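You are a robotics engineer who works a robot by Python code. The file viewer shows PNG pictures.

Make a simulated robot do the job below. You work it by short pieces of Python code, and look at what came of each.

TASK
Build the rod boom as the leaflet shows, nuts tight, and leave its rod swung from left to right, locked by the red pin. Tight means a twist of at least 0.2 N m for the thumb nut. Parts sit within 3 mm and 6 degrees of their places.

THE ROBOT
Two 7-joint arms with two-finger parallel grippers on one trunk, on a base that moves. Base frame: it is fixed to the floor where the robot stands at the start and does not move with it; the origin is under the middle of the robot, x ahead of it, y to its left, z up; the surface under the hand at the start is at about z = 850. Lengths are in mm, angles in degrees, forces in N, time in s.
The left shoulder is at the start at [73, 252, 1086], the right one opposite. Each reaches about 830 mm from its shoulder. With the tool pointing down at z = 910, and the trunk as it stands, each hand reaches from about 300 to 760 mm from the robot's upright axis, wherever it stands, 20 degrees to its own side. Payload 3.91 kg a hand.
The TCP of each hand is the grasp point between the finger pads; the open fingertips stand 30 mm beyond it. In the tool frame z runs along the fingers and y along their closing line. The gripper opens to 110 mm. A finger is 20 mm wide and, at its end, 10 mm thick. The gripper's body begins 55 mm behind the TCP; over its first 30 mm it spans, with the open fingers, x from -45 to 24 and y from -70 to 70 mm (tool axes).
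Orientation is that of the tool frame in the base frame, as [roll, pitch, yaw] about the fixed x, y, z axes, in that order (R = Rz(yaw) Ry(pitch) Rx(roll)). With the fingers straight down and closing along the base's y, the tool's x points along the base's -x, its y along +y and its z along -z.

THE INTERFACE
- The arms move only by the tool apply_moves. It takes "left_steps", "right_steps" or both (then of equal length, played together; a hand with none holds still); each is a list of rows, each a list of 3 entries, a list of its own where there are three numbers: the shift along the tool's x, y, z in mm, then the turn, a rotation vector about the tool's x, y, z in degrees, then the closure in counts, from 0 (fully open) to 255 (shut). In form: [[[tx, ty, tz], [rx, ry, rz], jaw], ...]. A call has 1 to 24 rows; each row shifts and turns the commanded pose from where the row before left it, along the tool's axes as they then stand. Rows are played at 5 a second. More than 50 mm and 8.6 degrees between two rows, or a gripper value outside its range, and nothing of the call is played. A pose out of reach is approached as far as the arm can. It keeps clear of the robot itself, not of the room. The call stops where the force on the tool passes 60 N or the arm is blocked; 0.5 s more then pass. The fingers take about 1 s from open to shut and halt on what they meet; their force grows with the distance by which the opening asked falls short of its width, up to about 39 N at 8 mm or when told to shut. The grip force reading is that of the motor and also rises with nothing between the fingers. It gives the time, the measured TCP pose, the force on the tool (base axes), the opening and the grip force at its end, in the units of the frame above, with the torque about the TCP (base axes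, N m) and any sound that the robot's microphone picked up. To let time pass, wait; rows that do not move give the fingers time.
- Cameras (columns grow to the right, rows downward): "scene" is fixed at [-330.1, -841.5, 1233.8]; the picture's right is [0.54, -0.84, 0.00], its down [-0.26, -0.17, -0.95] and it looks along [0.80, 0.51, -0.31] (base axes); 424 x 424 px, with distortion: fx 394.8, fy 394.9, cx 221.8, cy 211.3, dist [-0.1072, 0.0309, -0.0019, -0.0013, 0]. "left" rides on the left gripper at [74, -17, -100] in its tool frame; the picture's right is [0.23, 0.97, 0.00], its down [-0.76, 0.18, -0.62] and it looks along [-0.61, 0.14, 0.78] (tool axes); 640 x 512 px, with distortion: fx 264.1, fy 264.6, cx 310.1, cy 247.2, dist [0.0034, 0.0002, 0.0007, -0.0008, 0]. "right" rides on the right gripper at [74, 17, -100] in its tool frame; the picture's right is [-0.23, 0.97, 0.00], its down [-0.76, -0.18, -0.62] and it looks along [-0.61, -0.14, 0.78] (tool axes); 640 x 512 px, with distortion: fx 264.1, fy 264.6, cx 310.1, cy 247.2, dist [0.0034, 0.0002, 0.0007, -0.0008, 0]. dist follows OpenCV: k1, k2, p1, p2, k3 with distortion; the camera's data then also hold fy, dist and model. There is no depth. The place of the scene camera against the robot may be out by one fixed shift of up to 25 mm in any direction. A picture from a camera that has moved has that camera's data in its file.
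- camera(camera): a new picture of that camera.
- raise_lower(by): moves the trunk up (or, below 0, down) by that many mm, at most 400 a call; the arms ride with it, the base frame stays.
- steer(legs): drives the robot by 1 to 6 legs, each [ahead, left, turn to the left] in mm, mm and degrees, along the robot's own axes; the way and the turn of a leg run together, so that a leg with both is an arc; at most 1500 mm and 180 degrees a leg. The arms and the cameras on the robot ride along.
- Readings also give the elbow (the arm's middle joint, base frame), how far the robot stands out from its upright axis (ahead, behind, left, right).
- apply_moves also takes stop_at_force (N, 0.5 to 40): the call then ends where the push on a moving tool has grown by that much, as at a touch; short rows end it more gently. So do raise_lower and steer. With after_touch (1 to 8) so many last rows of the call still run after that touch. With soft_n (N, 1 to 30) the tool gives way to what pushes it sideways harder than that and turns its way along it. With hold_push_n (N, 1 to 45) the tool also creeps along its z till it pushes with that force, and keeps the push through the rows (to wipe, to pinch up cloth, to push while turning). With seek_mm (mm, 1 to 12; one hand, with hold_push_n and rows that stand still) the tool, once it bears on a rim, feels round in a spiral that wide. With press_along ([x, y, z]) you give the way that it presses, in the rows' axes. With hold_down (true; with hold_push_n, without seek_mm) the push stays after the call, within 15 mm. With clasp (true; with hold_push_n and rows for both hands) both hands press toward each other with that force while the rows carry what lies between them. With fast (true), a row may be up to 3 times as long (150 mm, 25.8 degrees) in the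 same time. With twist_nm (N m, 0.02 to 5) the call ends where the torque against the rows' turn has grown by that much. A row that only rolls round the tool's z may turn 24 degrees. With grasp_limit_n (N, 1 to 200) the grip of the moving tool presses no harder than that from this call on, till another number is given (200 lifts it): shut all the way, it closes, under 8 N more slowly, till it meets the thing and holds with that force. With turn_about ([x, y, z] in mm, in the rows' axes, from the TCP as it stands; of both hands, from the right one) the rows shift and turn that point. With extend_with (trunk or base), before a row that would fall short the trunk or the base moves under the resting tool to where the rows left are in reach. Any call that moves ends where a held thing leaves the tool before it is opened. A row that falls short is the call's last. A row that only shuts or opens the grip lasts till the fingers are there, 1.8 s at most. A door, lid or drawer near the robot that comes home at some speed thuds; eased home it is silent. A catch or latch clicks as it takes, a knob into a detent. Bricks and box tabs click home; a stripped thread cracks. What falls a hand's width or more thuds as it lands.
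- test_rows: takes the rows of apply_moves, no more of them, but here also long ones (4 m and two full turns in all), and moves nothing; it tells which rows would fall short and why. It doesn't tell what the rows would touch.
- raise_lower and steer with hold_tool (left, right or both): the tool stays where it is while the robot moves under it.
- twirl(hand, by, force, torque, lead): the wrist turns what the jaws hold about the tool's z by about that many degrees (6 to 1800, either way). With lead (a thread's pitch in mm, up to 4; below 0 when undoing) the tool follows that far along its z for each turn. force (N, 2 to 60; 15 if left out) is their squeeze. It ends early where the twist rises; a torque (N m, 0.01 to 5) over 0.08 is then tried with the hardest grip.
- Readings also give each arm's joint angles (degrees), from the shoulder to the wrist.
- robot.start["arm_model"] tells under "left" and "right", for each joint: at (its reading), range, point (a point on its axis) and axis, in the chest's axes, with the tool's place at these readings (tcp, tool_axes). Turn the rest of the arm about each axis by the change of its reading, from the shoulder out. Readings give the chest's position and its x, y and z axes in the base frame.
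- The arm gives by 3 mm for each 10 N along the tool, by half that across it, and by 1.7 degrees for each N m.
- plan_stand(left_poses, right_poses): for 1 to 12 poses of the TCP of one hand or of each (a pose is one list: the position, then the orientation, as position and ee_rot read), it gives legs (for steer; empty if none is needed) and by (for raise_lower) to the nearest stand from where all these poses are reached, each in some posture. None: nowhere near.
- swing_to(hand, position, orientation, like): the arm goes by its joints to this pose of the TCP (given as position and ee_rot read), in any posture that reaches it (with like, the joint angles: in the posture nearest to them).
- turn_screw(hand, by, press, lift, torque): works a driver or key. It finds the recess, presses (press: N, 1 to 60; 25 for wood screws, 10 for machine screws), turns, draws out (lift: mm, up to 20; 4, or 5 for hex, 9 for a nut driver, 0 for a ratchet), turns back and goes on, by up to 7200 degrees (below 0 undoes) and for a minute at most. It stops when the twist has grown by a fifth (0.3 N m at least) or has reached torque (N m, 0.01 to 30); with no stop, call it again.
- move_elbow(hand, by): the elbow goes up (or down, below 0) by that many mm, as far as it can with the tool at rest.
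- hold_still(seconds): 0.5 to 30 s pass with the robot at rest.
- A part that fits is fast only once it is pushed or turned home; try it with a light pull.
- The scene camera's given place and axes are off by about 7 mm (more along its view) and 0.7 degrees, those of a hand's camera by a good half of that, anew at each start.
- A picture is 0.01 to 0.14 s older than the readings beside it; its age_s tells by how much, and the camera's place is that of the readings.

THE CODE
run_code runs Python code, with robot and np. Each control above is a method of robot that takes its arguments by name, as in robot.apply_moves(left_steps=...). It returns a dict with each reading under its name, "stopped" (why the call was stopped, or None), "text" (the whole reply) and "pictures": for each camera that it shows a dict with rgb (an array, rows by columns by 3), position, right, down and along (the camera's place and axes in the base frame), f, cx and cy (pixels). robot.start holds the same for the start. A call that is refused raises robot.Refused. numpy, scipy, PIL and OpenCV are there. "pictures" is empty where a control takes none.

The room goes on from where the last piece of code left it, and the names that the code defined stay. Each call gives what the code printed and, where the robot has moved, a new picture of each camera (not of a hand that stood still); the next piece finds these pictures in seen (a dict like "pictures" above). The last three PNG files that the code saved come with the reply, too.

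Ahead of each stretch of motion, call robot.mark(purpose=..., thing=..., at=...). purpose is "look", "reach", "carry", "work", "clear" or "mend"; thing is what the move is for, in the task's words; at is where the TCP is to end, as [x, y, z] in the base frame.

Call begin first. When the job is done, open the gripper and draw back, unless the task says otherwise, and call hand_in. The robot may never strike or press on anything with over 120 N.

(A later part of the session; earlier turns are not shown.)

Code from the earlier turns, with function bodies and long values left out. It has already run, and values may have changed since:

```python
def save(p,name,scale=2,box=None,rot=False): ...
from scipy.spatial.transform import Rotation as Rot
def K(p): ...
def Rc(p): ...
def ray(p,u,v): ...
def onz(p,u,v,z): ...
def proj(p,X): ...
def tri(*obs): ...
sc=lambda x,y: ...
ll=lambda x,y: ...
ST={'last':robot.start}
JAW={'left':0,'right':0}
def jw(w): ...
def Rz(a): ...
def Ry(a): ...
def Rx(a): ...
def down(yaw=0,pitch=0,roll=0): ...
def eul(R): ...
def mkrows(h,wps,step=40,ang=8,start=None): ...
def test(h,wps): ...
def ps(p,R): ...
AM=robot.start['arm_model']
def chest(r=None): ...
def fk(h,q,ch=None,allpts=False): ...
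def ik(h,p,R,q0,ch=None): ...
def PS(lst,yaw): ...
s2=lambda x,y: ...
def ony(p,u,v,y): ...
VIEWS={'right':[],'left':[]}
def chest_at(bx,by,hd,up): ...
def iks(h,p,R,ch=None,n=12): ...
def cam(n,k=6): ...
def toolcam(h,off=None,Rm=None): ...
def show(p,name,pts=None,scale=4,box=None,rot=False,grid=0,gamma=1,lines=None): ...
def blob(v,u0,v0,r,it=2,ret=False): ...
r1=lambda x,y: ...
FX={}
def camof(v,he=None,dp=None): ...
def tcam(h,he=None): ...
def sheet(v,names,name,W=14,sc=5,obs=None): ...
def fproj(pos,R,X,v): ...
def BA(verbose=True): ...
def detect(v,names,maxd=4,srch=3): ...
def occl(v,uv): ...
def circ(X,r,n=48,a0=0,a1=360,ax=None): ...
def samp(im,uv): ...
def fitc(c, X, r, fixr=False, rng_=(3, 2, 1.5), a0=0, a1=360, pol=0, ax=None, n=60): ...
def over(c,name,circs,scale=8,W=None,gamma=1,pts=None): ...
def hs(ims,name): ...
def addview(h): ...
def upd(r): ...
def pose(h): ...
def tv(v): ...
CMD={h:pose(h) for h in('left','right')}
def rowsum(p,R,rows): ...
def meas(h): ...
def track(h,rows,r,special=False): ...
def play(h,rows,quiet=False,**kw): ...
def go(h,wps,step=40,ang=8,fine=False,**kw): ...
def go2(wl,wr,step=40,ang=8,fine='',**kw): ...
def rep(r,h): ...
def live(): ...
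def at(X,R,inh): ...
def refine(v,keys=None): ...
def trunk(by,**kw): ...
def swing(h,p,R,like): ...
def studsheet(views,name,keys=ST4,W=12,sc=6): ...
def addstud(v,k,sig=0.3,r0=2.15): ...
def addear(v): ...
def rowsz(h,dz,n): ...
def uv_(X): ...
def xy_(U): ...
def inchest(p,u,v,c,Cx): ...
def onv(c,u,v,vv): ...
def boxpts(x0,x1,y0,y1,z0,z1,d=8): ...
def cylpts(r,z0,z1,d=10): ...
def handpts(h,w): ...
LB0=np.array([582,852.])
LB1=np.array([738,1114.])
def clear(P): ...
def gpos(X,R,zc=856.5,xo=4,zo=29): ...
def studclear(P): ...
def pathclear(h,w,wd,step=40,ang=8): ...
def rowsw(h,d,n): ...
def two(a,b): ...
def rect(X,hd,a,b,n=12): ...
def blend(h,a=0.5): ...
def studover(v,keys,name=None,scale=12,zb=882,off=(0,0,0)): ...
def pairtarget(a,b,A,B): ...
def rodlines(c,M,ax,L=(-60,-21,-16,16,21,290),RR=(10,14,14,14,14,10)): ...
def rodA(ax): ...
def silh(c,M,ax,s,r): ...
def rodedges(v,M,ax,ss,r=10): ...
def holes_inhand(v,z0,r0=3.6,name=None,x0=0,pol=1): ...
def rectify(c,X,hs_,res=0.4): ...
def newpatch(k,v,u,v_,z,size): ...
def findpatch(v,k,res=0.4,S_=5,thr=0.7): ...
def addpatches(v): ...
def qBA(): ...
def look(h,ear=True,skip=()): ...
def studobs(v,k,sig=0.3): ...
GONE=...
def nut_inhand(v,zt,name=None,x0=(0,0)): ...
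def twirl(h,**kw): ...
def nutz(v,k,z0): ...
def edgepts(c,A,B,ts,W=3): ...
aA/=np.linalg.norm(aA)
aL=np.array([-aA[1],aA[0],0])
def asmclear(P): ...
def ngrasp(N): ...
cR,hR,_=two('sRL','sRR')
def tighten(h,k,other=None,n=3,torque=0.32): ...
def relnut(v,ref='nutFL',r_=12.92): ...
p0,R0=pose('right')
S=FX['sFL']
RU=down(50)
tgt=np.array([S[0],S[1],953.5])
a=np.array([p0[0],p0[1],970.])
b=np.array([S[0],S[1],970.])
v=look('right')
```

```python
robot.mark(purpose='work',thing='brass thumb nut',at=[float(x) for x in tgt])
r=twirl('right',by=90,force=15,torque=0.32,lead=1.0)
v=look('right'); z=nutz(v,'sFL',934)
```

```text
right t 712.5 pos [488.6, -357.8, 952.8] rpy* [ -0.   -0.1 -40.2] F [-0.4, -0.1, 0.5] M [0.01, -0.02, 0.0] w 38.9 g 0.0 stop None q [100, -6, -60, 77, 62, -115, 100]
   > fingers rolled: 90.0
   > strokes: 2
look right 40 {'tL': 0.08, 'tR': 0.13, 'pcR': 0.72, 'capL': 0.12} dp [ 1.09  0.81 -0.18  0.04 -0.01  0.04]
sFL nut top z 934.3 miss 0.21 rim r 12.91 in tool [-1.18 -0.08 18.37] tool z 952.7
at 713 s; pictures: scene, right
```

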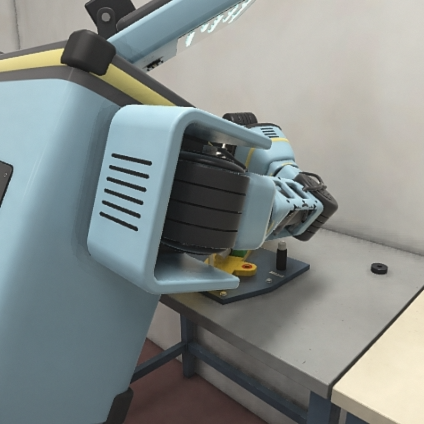

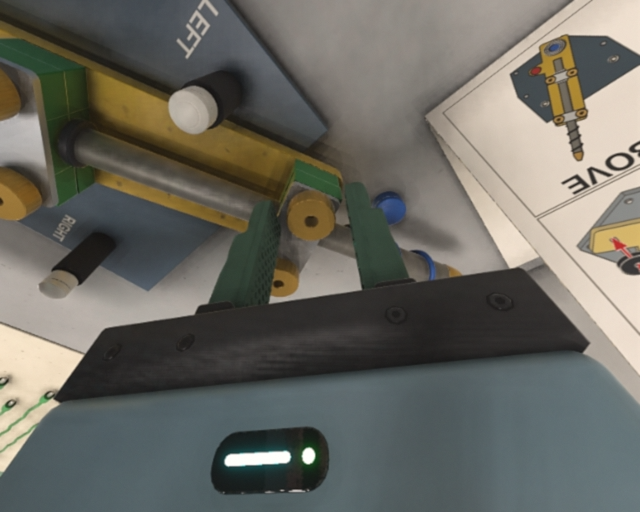

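```python
r=twirl('right',by=720,force=15,torque=0.30,lead=1.0)
print(r['text'].split('chest axes')[1])
v=look('right'); z=nutz(v,'sFL',934)
```

```text
right t 764.5 pos [490.2, -359.3, 953.0] rpy* [ -0.1   0.6 -40. ] F [-0.6, -0.1, 0.1] M [0.01, 0.0, 0.0] w 38.8 g 0.1 stop None q [100, -6, -60, 77, 63, -115, 100]
   > fingers rolled: 720.0
   > strokes: 5
: [[0.8586, -0.182, -0.4793], [0.2074, 0.9783, 0.0], [0.4689, -0.0994, 0.8776]]
fingers rolled: 720.0
strokes: 5
look right 41 {'tL': 0.17, 'tR': 0.06, 'pcR': 0.9, 'capL': 0.22} dp [1.17 1.12 1.03 0.03 0.01 0.04]
sFL nut top z 934.3 miss 0.09 rim r 12.86 in tool [ 0.14  0.26 18.21] tool z 952.6
at 765 s; pictures: scene
```

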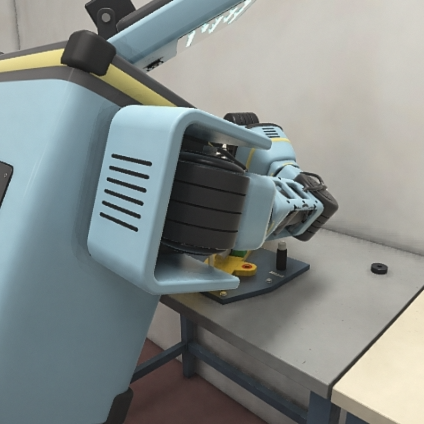

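```python
r=play('right',[[[0,0,0],[0,0,0],255]]*2)
r=play('right',[[[0,0,0],[0,0,2.0],255]]*10,twist_nm=0.28)
print(r['right_moment'])
```

```text
right t 765.5 pos [490.3, -359.2, 953.0] rpy* [ -0.1   0.6 -40. ] F [0.2, 0.5, 0.8] M [0.03, 0.03, 0.02] w 24.3 g 38.7 stop None q [100, -6, -60, 77, 63, -115, 100]
   > right joints allow a turn about the tool's z of: [70.0, -270.0]
right t 766.3 pos [490.3, -359.3, 953.0] rpy* [ -0.1   0.5 -40.7] F [-1.5, 0.0, -0.7] M [0.08, 0.02, -0.12] w 24.3 g 39.2 stop stopped in row 2 (right hand): the torque grew by the amount asked; the commanded pose is now the measured one q [100, -6, -60, 77, 63, -115, 101]
   > right joints allow a turn about the tool's z of: [70.0, -270.0]
   > stopped in row 2 (right hand): the torque grew by the amount asked; the commanded pose is now the measured one
[0.08, 0.02, -0.12]
at 766 s; pictures: scene, right
```

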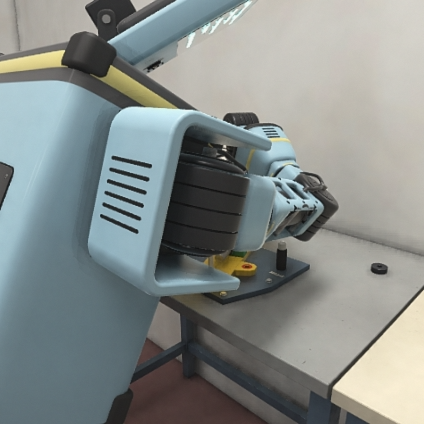

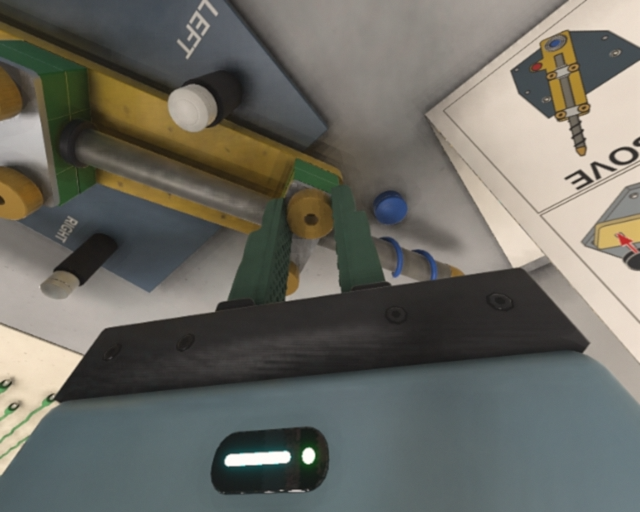

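```python
v=look('right'); V42=v
def P6(p,R): return [float(x) for x in p]+[float(x) for x in eul(R)]
PW=FX['postW']
L=[P6([420,100,884],down(20)),P6([383,-28,884],down(13)),P6([PW[0],PW[1],975],down(13)),P6([PW[0],PW[1],916],down(13)),P6([277,-199,925],down(-10)),P6([267,-455,960],down(-30)),P6([267,-455,915],down(-30))]
Rr=[P6([502,-713,884],down(0)),P6([PW[0],PW[1],975],down(13)),P6([PW[0],PW[1],935],down(13))]
print(robot.plan_stand(left_poses=L)['text'])
print(robot.plan_stand(right_poses=Rr)['text'])
ims=[]
for vv in [VIEWS['right'][37],VIEWS['right'][40],v]:
    c=camof(vv); B=FX['blue']
    ims.append(over(c,None,[([B[0],B[1],861.5],13),([B[0],B[1],850],13)],scale=7,W=40,gamma=0.8))
hs(ims,'a.png')
print(LB0,LB1,cR,aA,aL)
```

```text
look right 42 {'tL': 0.08, 'tR': 0.29, 'pcR': 0.53, 'capL': 0.18} dp [-0.43  1.13  0.29  0.04 -0.01 -0.02]
legs: []
by: 100.0
legs: []
by: 0.0
[582. 852.] [ 738. 1114.] [ 350.16 -418.58  927.21] [0.97 0.22 0.  ] [-0.22  0.97  0.  ]
at 766 s; pictures: scene, a.png
```

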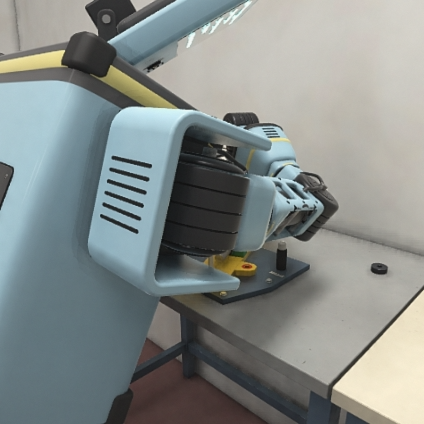

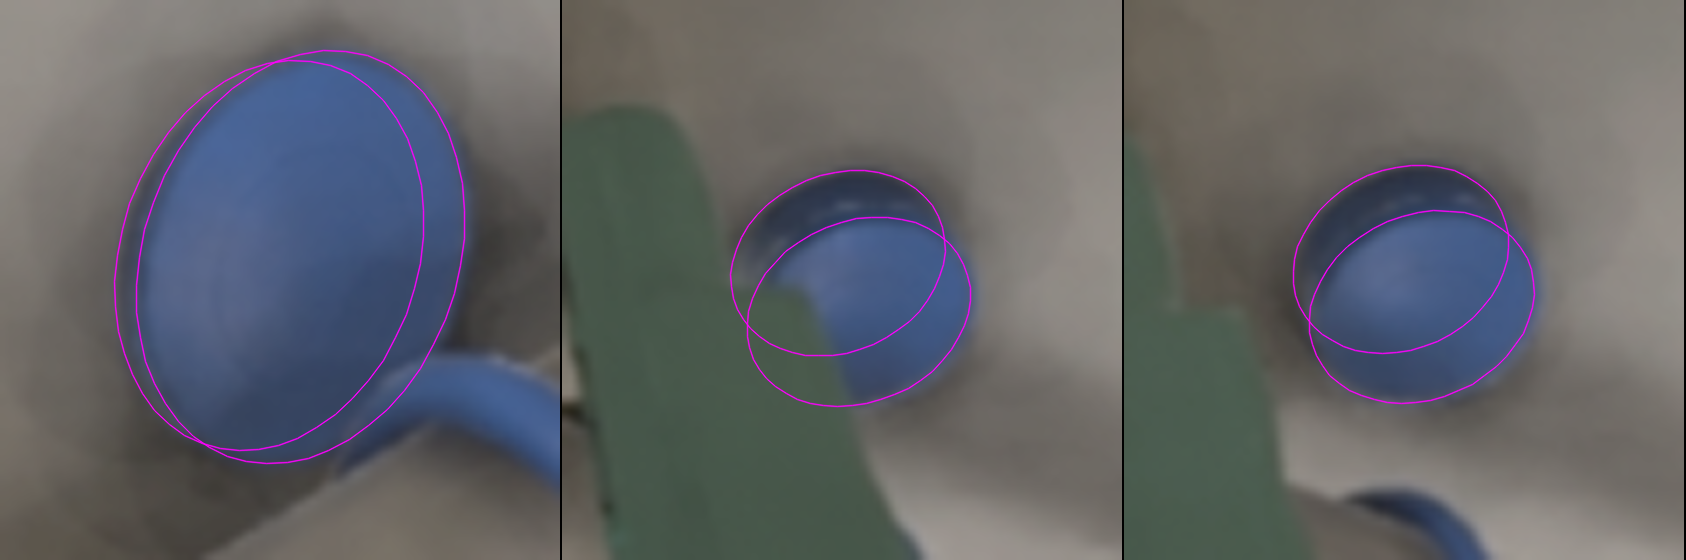

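```python
p0,R0=CMD['right']
robot.mark(purpose='clear',thing='brass thumb nut',at=[float(p0[0]),float(p0[1]),1085.])
r=play('right',[[[0,0,0],[0,0,0],int(jw(42))],[[0,0,-10],[0,0,0],int(jw(46))],[[0,0,-12],[0,0,0],int(jw(52))]])
r=trunk(110)
print(r['text'])
```

```text
right t 767.6 pos [490.8, -360.1, 973.8] rpy* [ -0.2   0.5 -40.2] F [-0.4, -0.3, -0.3] M [0.01, -0.01, -0.01] w 52.6 g 0.1 stop None q [104, -6, -60, 76, 67, -115, 101]
   > right joints allow a turn about the tool's z of: [70.0, -270.0]
left t 769.5 pos [401.2, 69.2, 1105.7] rpy* [-0.3 -0.1 20.2] F [-0.3, -1.1, 1.4] M [0.01, 0.0, -0.02] w 90.3 g 0.1 stop None q [60, 94, -37, 119, -83, 96, -121]
right t 769.5 pos [490.9, -359.3, 1082.6] rpy* [ -0.2   0.6 -40.3] F [-0.3, -0.3, -0.7] M [0.01, 0.02, 0.0] w 52.6 g 0.0 stop None q [86, -11, -53, 63, 55, -115, 89]
[-6.6, -327.5, 1240.8] [-489.0, 25.0]
time_s: 769.5
left_position: [401.2, 69.2, 1105.7]
left_ee_rot: [-179.7, 0.1, -159.8]
left_ft_force: [-0.3, -1.1, 1.4]
left_moment: [0.01, 0.0, -0.02]
left_grip_width: 90.3
left_grasp_force: 0.1
left_joint angles: [59.5, 94.5, -37.2, 119.3, -82.7, 96.1, -121.1]
left_elbow: [144.8, 238.8, 1258.3]
right_position: [490.9, -359.3, 1082.6]
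right_ee_rot: [-179.8, -0.6, 139.7]
right_ft_force: [-0.3, -0.3, -0.7]
right_moment: [0.01, 0.02, 0.0]
right_grip_width: 52.6
right_grasp_force: 0.0
right_joint angles: [86.4, -10.9, -53.4, 63.3, 54.9, -115.2, 89.1]
right_elbow: [284.7, -559.9, 1155.6]
trunk travel left (down, up): [-489.0, 25.0]
robot x, y, heading: [-13.5, -323.6, -12.0]
stands out: [552.0, 280.0, 652.0, 316.0]
chest position: [-6.6, -327.5, 1240.8]
chest axes: [[0.952, -0.2019, -0.2302], [0.2074, 0.9783, -0.0001], [0.2252, -0.0477, 0.9731]]
at 770 s; pictures: scene, right, left
```

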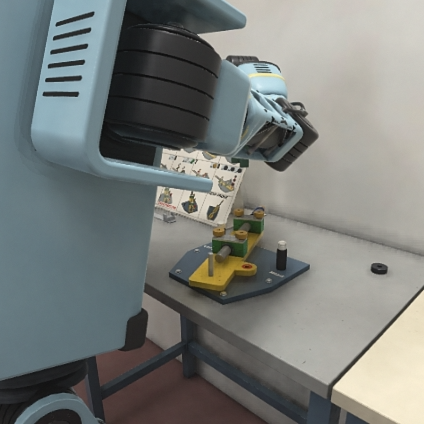

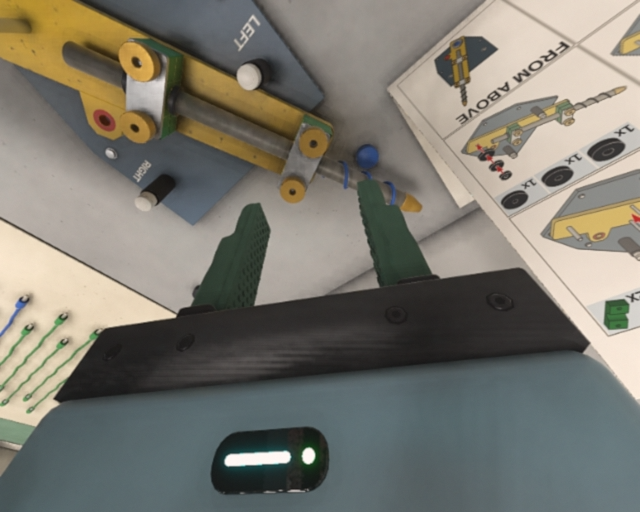

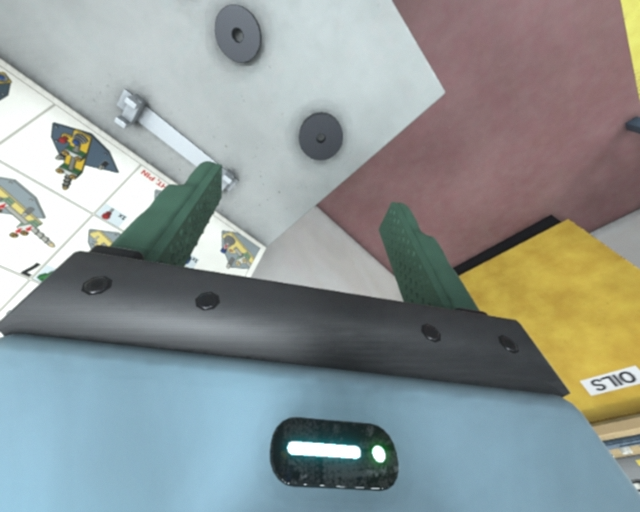

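```python
vr=look('right'); vl=addview('left'); c=camof(vl)
ims=[]
for nm,(u_,v_),r0 in [('discL',(321,136),30),('discM',(238,34),25)]:
    X=onz(c,u_,v_,860); X,r_,e=fitc(c,X,r0,rng_=(5,3,2,1.5),pol=1); print(nm,X,r_,e)
    ims.append(over(c,None,[(X,r_),(X,6.5)],scale=8,W=40,gamma=0.6)); FX[nm]=X
hs(ims,'a.png')
show(vr,'b.png',scale=5,box=(400,0,640,260),rot=True)
```

```text
look right 43 {'tL': 0.09, 'tR': 0.27, 'pcR': 0.08, 'capL': 0.25, 'capR': 0.24, 'ear': 0.06} dp [-1.19 -0.12 -0.67  0.02  0.03 -0.04]
discL [419.82  96.97 860.  ] 28.731307939854318 0.24953708695009377
discM [383.36 -30.42 860.  ] 23.875350404873597 0.13199708435082746
at 770 s; pictures: a.png, b.png
```

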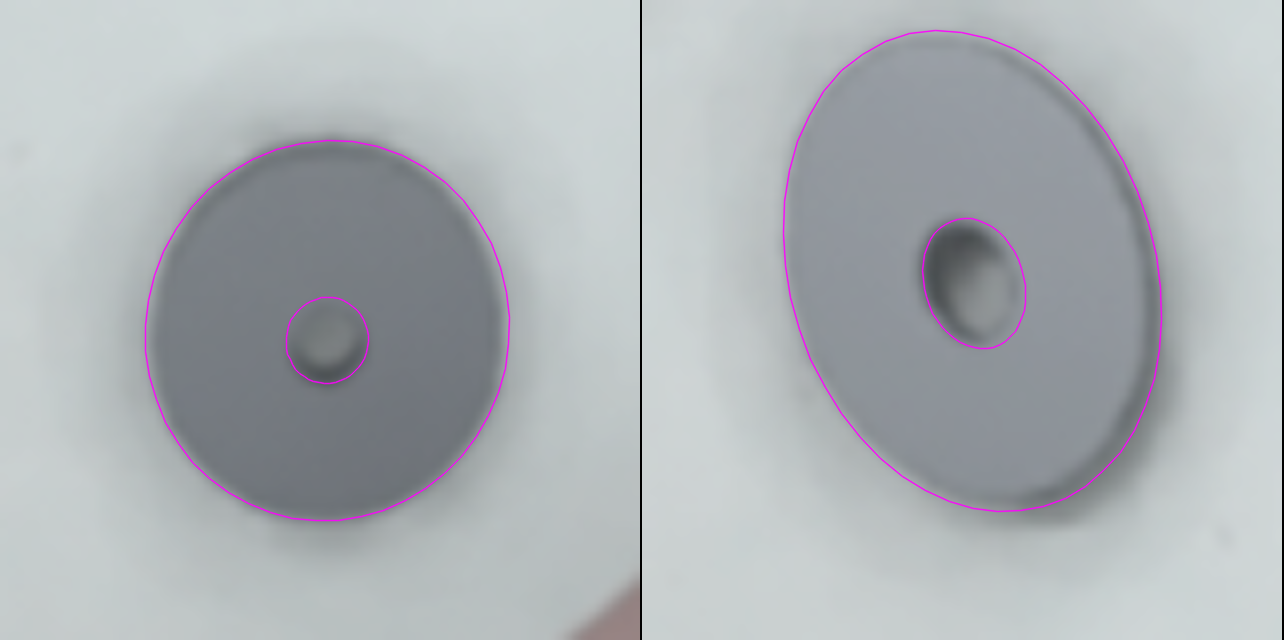

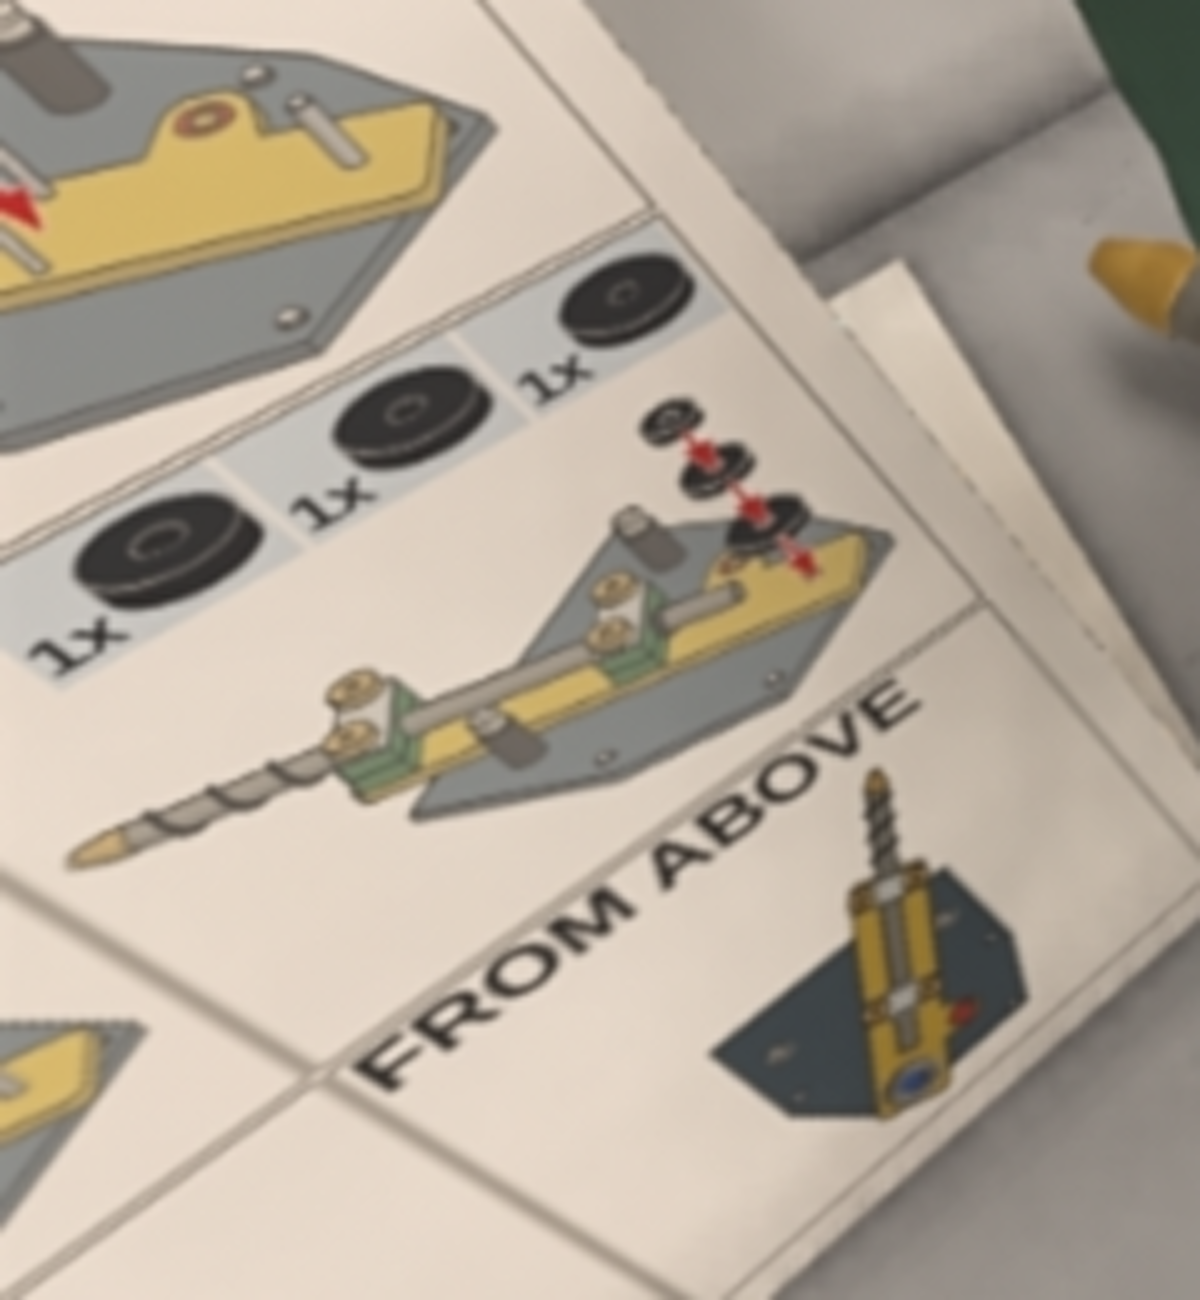

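```python
print(AM['left']['range'],AM['right']['range'])
def ikpath(h,wps,q=None):
    q=np.array(ST['last'][h+'_joint angles']) if q is None else q
    p0,R0=CMD[h]
    for p,R in wps:
        p=np.array(p,float); rv=Rot.from_matrix(R@R0.T).as_rotvec()
        for t in np.linspace(0,1,6)[1:]:
            q,e=ik(h,p0+t*(p-p0),Rot.from_rotvec(rv*t).as_matrix()@R0,q)
        p0,R0=p,R; print(h,np.round(p),np.round(q),round(e,1))
    return q
PW=FX['postW']
for yaw in (13,-20):
  ikpath('left',[([420,98,884],down(20)),([400,60,985],down(20)),([PW[0],PW[1],975],down(yaw)),([PW[0],PW[1],916],down(yaw))])
  test('left',[([420,98,884],down(20),None),([400,60,985],down(20),None),([300,-250,1000],down(yaw),None),([PW[0],PW[1],975],down(yaw),None),([PW[0],PW[1],916],down(yaw),None)])
ikpath('right',[([502,-713,884],down(0)),([PW[0],PW[1],975],down(13)),([PW[0],PW[1],935],down(13))])
test('right',[([502,-713,950],down(0),None),([502,-713,884],down(0),None),([480,-690,985],down(0),None),([PW[0],PW[1],975],down(13),None),([PW[0],PW[1],935],down(13),None)])
```

```text
[[-66.0, 170.0], [-23.0, 147.0], [-147.0, 147.0], [2.0, 144.0], [-164.0, 164.0], [-115.0, 115.0], [-172.0, 172.0]] [[-66.0, 170.0], [-23.0, 147.0], [-147.0, 147.0], [2.0, 144.0], [-164.0, 164.0], [-115.0, 115.0], [-172.0, 172.0]]
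left [420.  98. 884.] [  43.   86.  -56.  107. -102.   67. -126.] 0.0
left [400.  60. 985.] [  50.   92.  -49.  120.  -95.   78. -118.] 0.0
left [ 237. -445.  975.] [  69.   -0.  -76.  113. -119.  113.  -52.] 0.0
left [ 237. -445.  916.] [  66.    2.  -82.  109. -125.  106.  -56.] 0.0
every row is in reach
left [420.  98. 884.] [  43.   86.  -56.  107. -102.   67. -126.] 0.0
left [400.  60. 985.] [  50.   92.  -49.  120.  -95.   78. -118.] 0.0
left [ 237. -445.  975.] [  71.    0.  -77.  113. -117.  112.  -85.] 0.0
left [ 237. -445.  916.] [  67.    2.  -83.  109. -124.  105.  -88.] 0.0
every row is in reach
right [ 502. -713.  884.] [ 72.  28. -58.  61.  59. -90.  14.] 0.0
right [ 237. -445.  975.] [  66.   22.  -71.  132.   65. -114.   74.] 0.0
right [ 237. -445.  935.] [  63.   24.  -75.  130.   59. -109.   71.] 0.0
every row is in reach
at 770 s; pictures: scene
```

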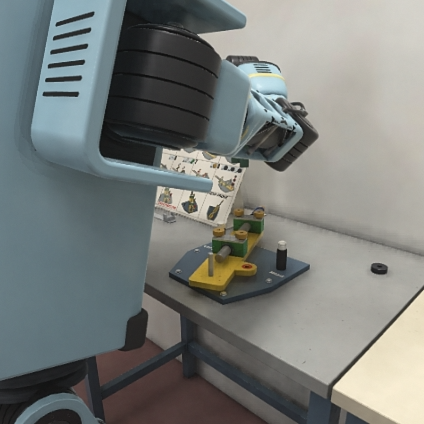

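```python
DL=np.array([420,98.,860]); DS=FX['discS'].copy()
robot.mark(purpose='reach',thing='large disc',at=[420.,98.,883.5])
r=go2([([DL[0],DL[1],925],down(16),jw(78),25)],[([DS[0],DS[1]+40,975],down(-4),jw(58)),([DS[0],DS[1],925],down(0),jw(58),30)])
vl=addview('left'); vr=look('right')
def disc(v,X0,r0,name=None):
    c=camof(v); Xh,rh,eh=fitc(c,X0,6.5,rng_=(5,3,2,1.5),pol=0); X,r_,e=fitc(c,X0,r0,rng_=(5,3,2,1.5),pol=0)
    print('hole',Xh,round(rh,2),round(eh,2),'rim',X,round(r_,2),round(e,2),'tool',c['Tp'])
    return X,Xh,over(c,name,[(X,r_),(Xh,rh)],scale=6,gamma=0.6)
XL,XLh,i1=disc(vl,DL,28.5); XS,XSh,i2=disc(vr,DS,19); hs([i1,i2],'a.png')
```

```text
left t 772.4 pos [421.7, 99.9, 927.7] rpy* [ 0.1 -0.1 16.1] F [0.6, 0.5, 0.9] M [0.02, 0.02, -0.02] w 78.1 g 0.0 stop None q [45, 89, -53, 110, -98, 71, -130]
   > left joints allow a turn about the tool's z of: [40.0, -300.0]
right t 772.4 pos [499.7, -713.4, 923.6] rpy* [ 0.1  0.1 -0.2] F [-0.6, 0.6, 0.0] M [0.02, -0.01, 0.0] w 57.6 g 0.0 stop None q [81, 32, -71, 66, 70, -88, 19]
   > right joints allow a turn about the tool's z of: [160.0, -190.0]
look right 44 {} dp None
hole [419.56  99.82 860.  ] 5.96 0.12 rim [418.78  98.92 860.  ] 28.7 0.29 tool [421.52 100.22 926.13]
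hole [ 501.24 -712.45  860.76] 5.8 0.19 rim [ 500.81 -712.52  860.76] 17.9 0.11 tool [ 498.78 -713.14  924.71]
at 772 s; pictures: scene, right, left, a.png
```

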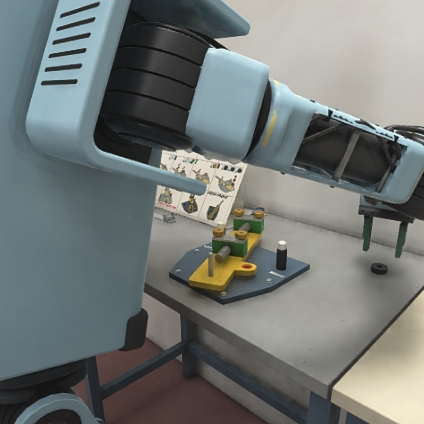

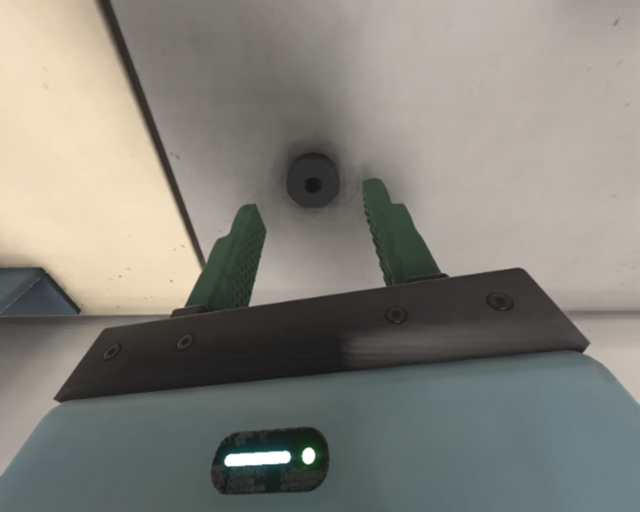

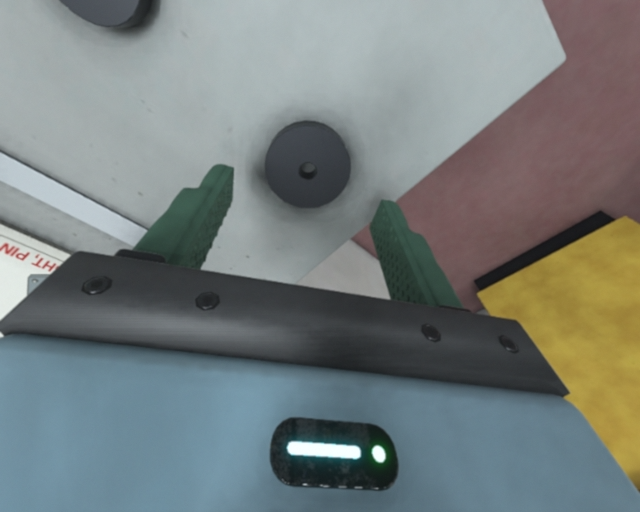

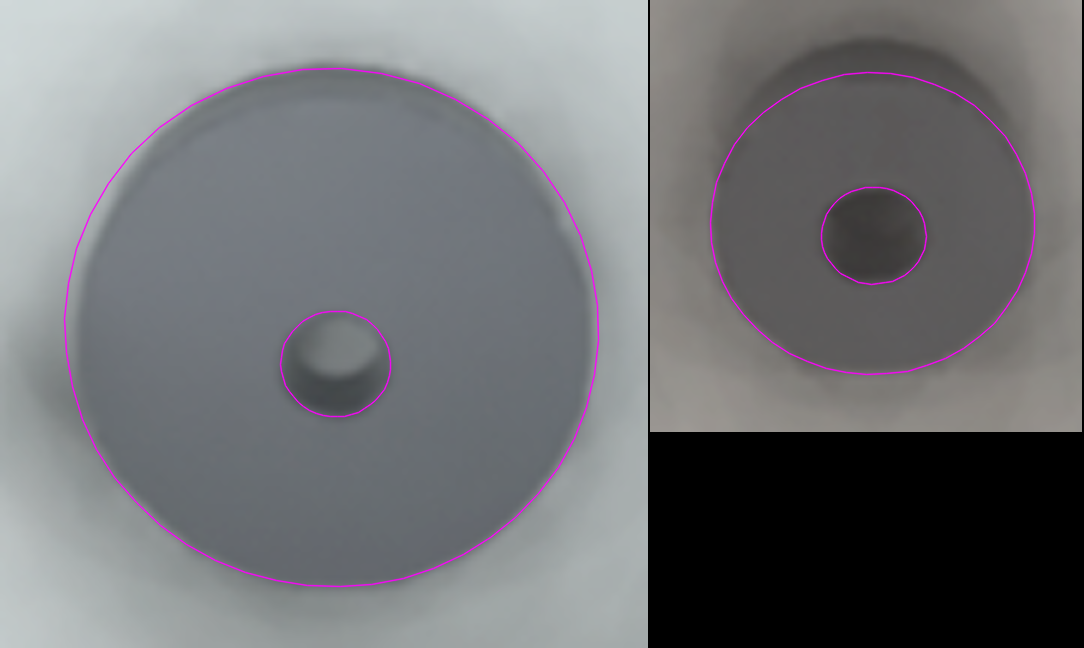

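```python
gl=np.array([XLh[0],XLh[1],882.8]); gr=np.array([XSh[0],XSh[1],882.8])
r=go2([(gl+[0,0,12],down(16),jw(72),30),(gl,down(16),jw(68),6)],[(gr+[0,0,12],down(0),jw(52),30),(gr,down(0),jw(48),6)],fine='lr')
vl=addview('left'); vr=addview('right')
XL2,XLh2,i1=disc(vl,XLh,28.2); XS2,XSh2,i2=disc(vr,XSh,18); hs([i1,i2],'a.png')
for a,b,X1,X2 in [(VIEWS['left'][-2],vl,XLh,XLh2),(VIEWS['right'][-2],vr,XSh,XSh2)]:
    c=camof(b); print('in tool',c['TR'].T@(X2-c['Tp']))
```

```text
left t 773.8 pos [417.8, 99.9, 881.4] rpy* [ 0.1  0.  15.8] F [-0.6, -0.2, -0.2] M [0.01, -0.01, 0.0] w 68.0 g 0.0 stop None q [42, 86, -55, 107, -102, 66, -130]
   > left joints allow a turn about the tool's z of: [40.0, -300.0]
right t 773.8 pos [502.7, -713.8, 883.9] rpy* [0.1 0.  0.2] F [-0.3, 0.3, 0.0] M [-0.02, 0.01, 0.02] w 47.3 g 0.1 stop None q [78, 30, -71, 61, 69, -84, 16]
   > right joints allow a turn about the tool's z of: [160.0, -190.0]
hole [419.85  98.72 860.  ] 5.9 0.22 rim [419.96  98.65 860.  ] 28.03 0.13 tool [419.05  98.64 883.53]
hole [ 502.08 -713.62  860.76] 5.75 0.2 rim [ 501.66 -713.72  860.76] 17.79 0.14 tool [ 502.41 -714.28  884.09]
in tool [-0.82 -0.17 23.53]
in tool [ 0.33  0.66 23.33]
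at 774 s; pictures: scene, right, left, a.png
```

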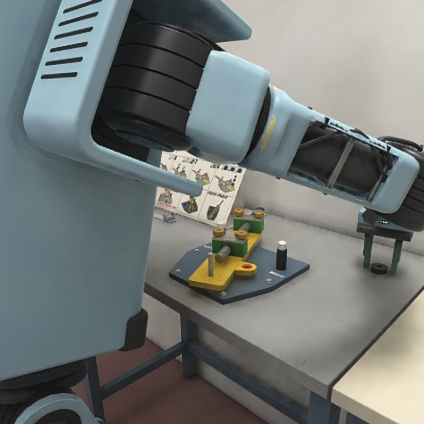

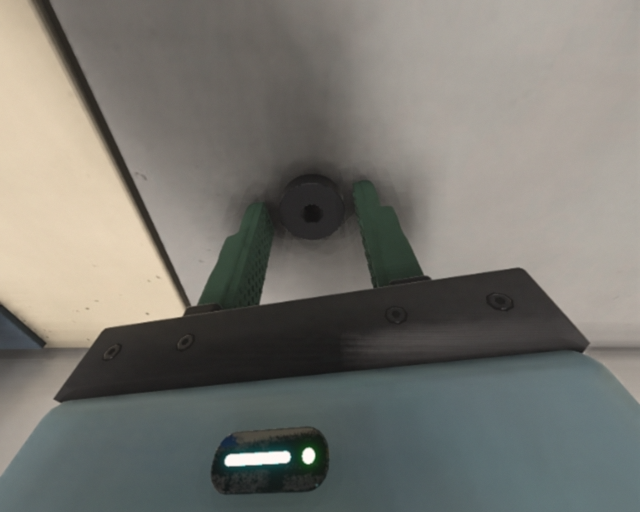

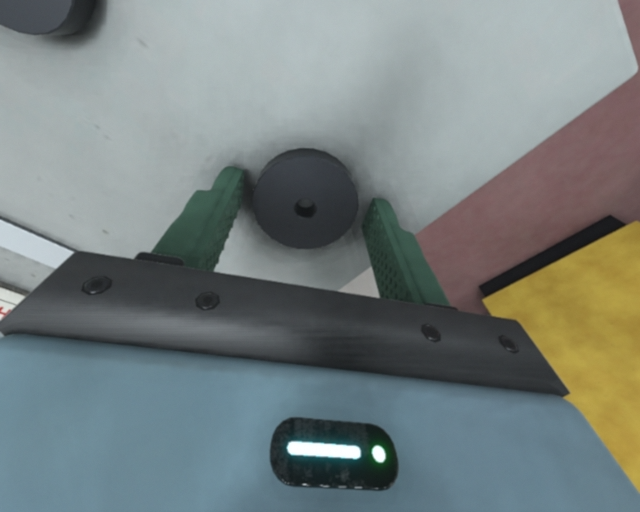

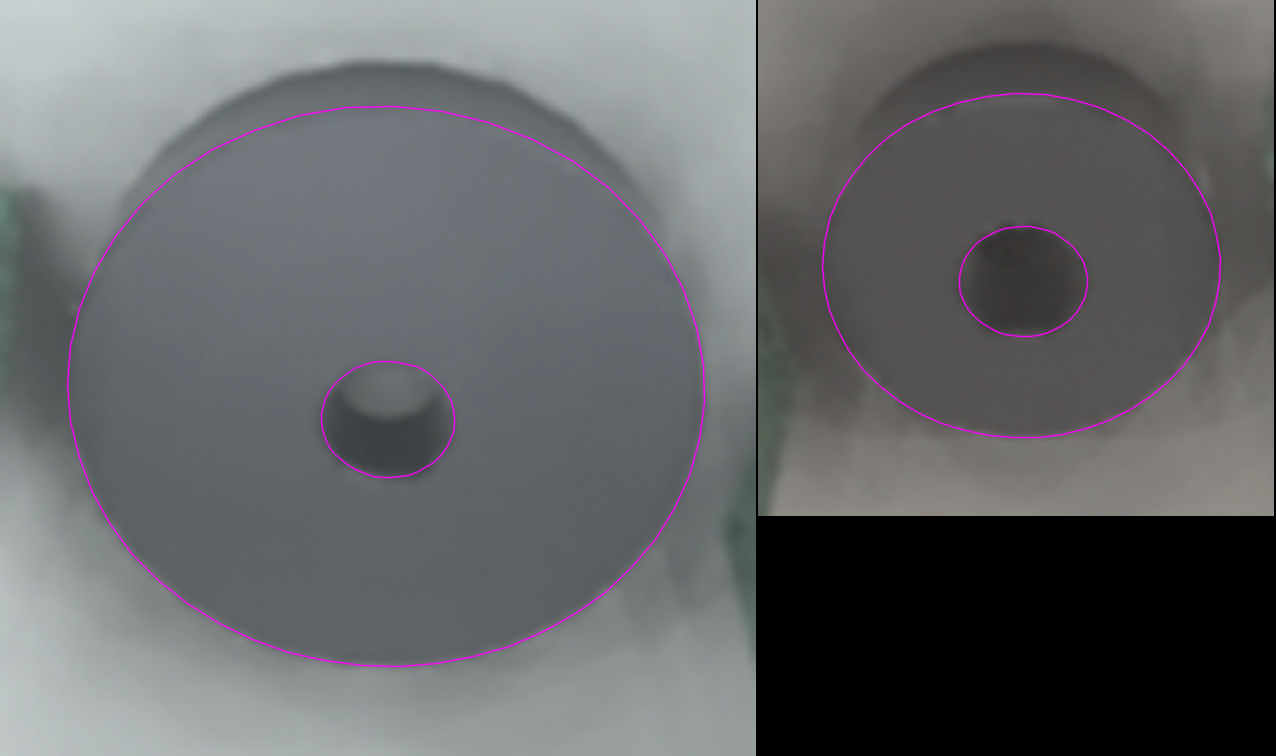

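```python
r=upd(robot.apply_moves(left_steps=[[[0,0,0],[0,0,0],int(jw(58))],[[0,0,0],[0,0,0],int(jw(44))],[[0,0,0],[0,0,0],int(jw(44))]],right_steps=[[[0,0,0],[0,0,0],int(jw(38))],[[0,0,0],[0,0,0],int(jw(24))],[[0,0,0],[0,0,0],int(jw(24))]]))
JAW['left']=int(jw(44)); JAW['right']=int(jw(24)); rep(r,'left'); rep(r,'right')
vl=addview('left'); vr=addview('right')
def disc_inhand(v,r0,zt=23.4,name=None):
    c=tv(v); X,r_,e=fitc(c,[0,0,zt],r0,rng_=(4,2,1.5)); o=c['position']; Xt=o+(X-o)*r0/r_
    Xh,rh,eh=fitc(c,X,5.9,rng_=(2,1.5))
    best=[]
    for t in np.arange(7,15,0.25):
        P=circ(X+[0,0,t],r_,30,-45,45); uv=proj(c,P); uv2=proj(c,circ(X+[0,0,t+0.8],r_,30,-45,45)); uv1=proj(c,circ(X+[0,0,t-0.8],r_,30,-45,45))
        im=c['rgb'].astype(np.float32); best.append(((samp(im,uv2)-samp(im,uv1)).sum(),t))
    t=max(best)[1]
    print('rim',X,round(r_,2),round(e,2),'by size',Xt,'hole',Xh,round(rh,2),'thick',t)
    return X,t,over(c,name,[(X,r_),(Xh,rh),(X+[0,0,t],r_)],scale=6,gamma=0.6)
XL,tL_,i1=disc_inhand(vl,28); XS,tS_,i2=disc_inhand(vr,18); hs([i1,i2],'a.png')
```

```text
left t 775.0 pos [417.9, 99.9, 881.3] rpy* [-0.   0.  15.8] F [-0.3, 0.0, 0.3] M [-0.02, -0.02, -0.01] w 55.1 g 38.8 stop None q [42, 86, -55, 107, -102, 66, -130]
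   > left joints allow a turn about the tool's z of: [40.0, -300.0]
right t 775.0 pos [502.7, -713.7, 883.7] rpy* [0.2 0.  0.2] F [-0.5, 0.0, -0.2] M [-0.02, -0.02, -0.01] w 34.3 g 38.2 stop None q [78, 30, -71, 61, 69, -84, 16]
   > right joints allow a turn about the tool's z of: [160.0, -190.0]
rim [-0.74  0.39 23.4 ] 28.09 0.14 by size [-0.52  0.35 23.01] hole [-0.69  0.48 23.4 ] 5.91 thick 10.75
rim [ 0.78  0.04 23.4 ] 17.71 0.1 by size [-0.41 -0.26 25.42] hole [ 0.2   0.11 23.4 ] 5.76 thick 10.75
at 775 s; pictures: scene, right, left, a.png
```

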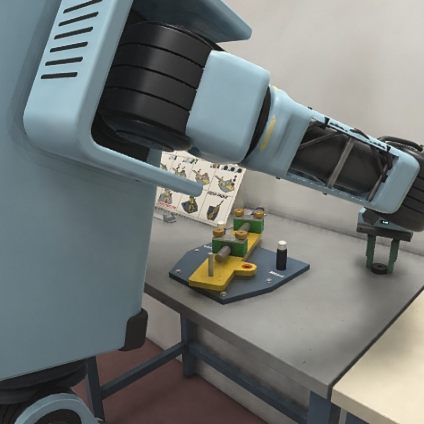

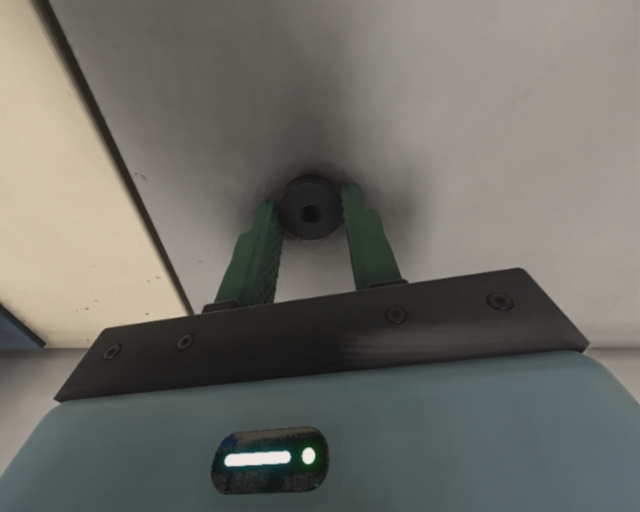

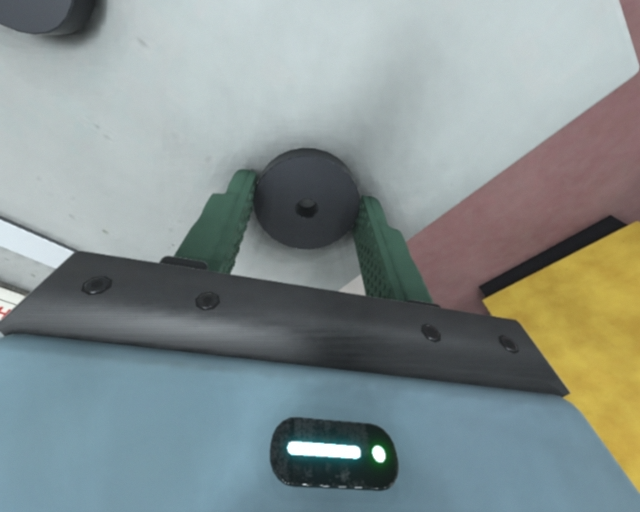

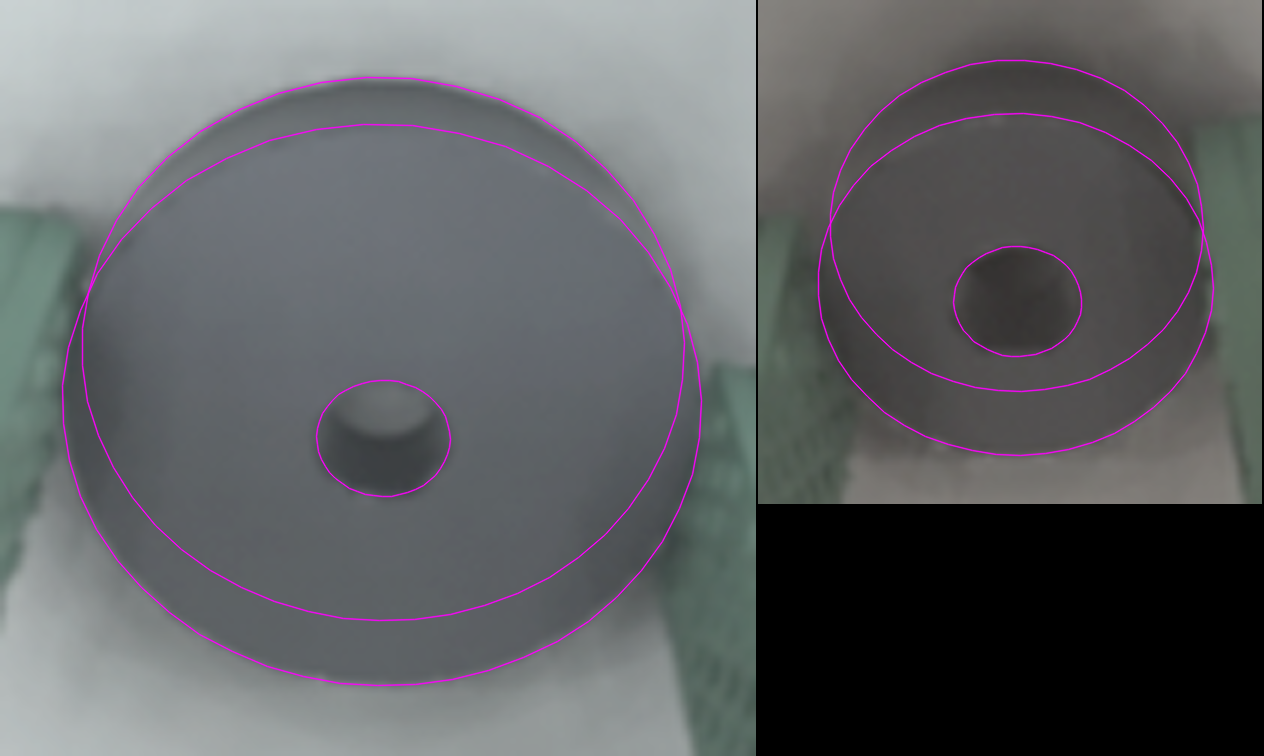

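```python
GONE|={'discS','discL'}
inL=np.array([-0.5,0.4,32.8]); inS=np.array([0,0,33.9]); PW=FX['postW'].copy(); RW=down(13)
hov=at(PW+[0,0,6],RW,inL)
robot.mark(purpose='carry',thing='large disc',at=[float(PW[0]),float(PW[1]),916.])
pl=CMD['left'][0]
r=go('left',[(pl+[-2,-3,25],None,None,25),(pl+[-25,-60,85],down(15),None),([290,-250,985],down(14),None),(hov+[-10,45,3],RW,None)])
vl=look('left'); c=camof(vl)
ks=['postW','ear','scrB','scrR','capL','nutRL','sRR','tL']
show(c,'a.png',proj(c,np.array([FX[k] for k in ks])),scale=2,box=(0,0,640,330))
```

```text
left t 779.1 pos [225.7, -400.2, 972.7] rpy* [ 0.1 -0.1 13. ] F [1.2, 1.0, -2.7] M [-0.04, -0.01, -0.01] w 55.1 g 39.0 stop None q [86, 8, -91, 122, -106, 96, -41]
   > left joints allow a turn about the tool's z of: [130.0, -220.0]
look left 61 {'tR': 0.12, 'ear': 0.08} dp [ 0.01 -0.74  0.    0.    0.01 -0.01]
at 779 s; pictures: scene, left, a.png
```

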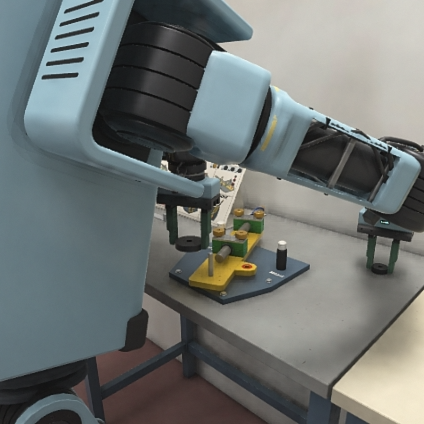

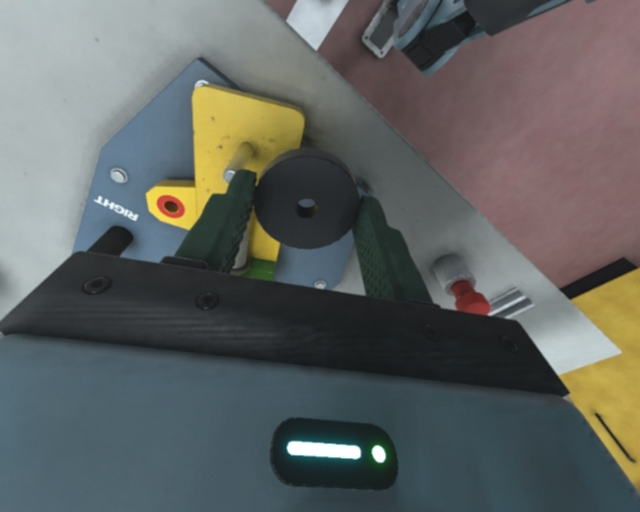

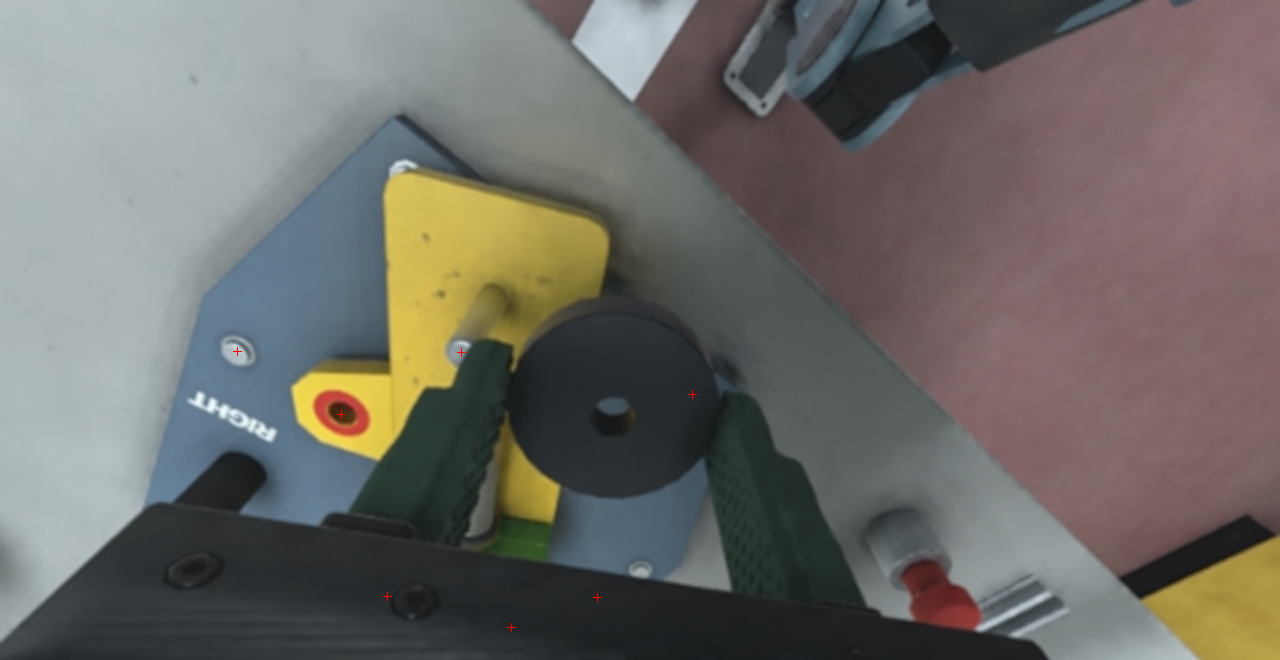

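```python
c=camof(vl); V61=vl
i1=over(c,None,[(PW,5),([PW[0],PW[1],883],5)],scale=10,W=32,gamma=0.9)
blend('left',0.6)
r=go('left',[(hov,RW,None,25)])
vl=look('left'); c=camof(vl)
print('disc bottom',c['Tp']+c['TR']@inL,'post',FX['postW'])
X,t,i2=disc_inhand(vl,28,zt=22.8)
hs([i1,i2],'a.png')
```

```text
left t 779.9 pos [235.2, -444.2, 968.5] rpy* [ 0.   0.  12.9] F [1.3, 0.2, -1.8] M [-0.02, -0.02, 0.01] w 55.1 g 38.5 stop None q [86, 2, -91, 113, -106, 95, -45]
   > left joints allow a turn about the tool's z of: [130.0, -220.0]
look left 62 {'tR': 0.02} dp [-0.17 -0.26 -0.07 -0.    0.   -0.01]
disc bottom [ 237.08 -444.09  935.21] post [ 236.96 -444.92  929.86]
rim [-0.27  0.33 22.8 ] 27.89 0.08 by size [-0.56  0.39 23.3 ] hole [-0.8  0.1 22.8] 5.85 thick 10.5
at 780 s; pictures: scene, left, a.png
```

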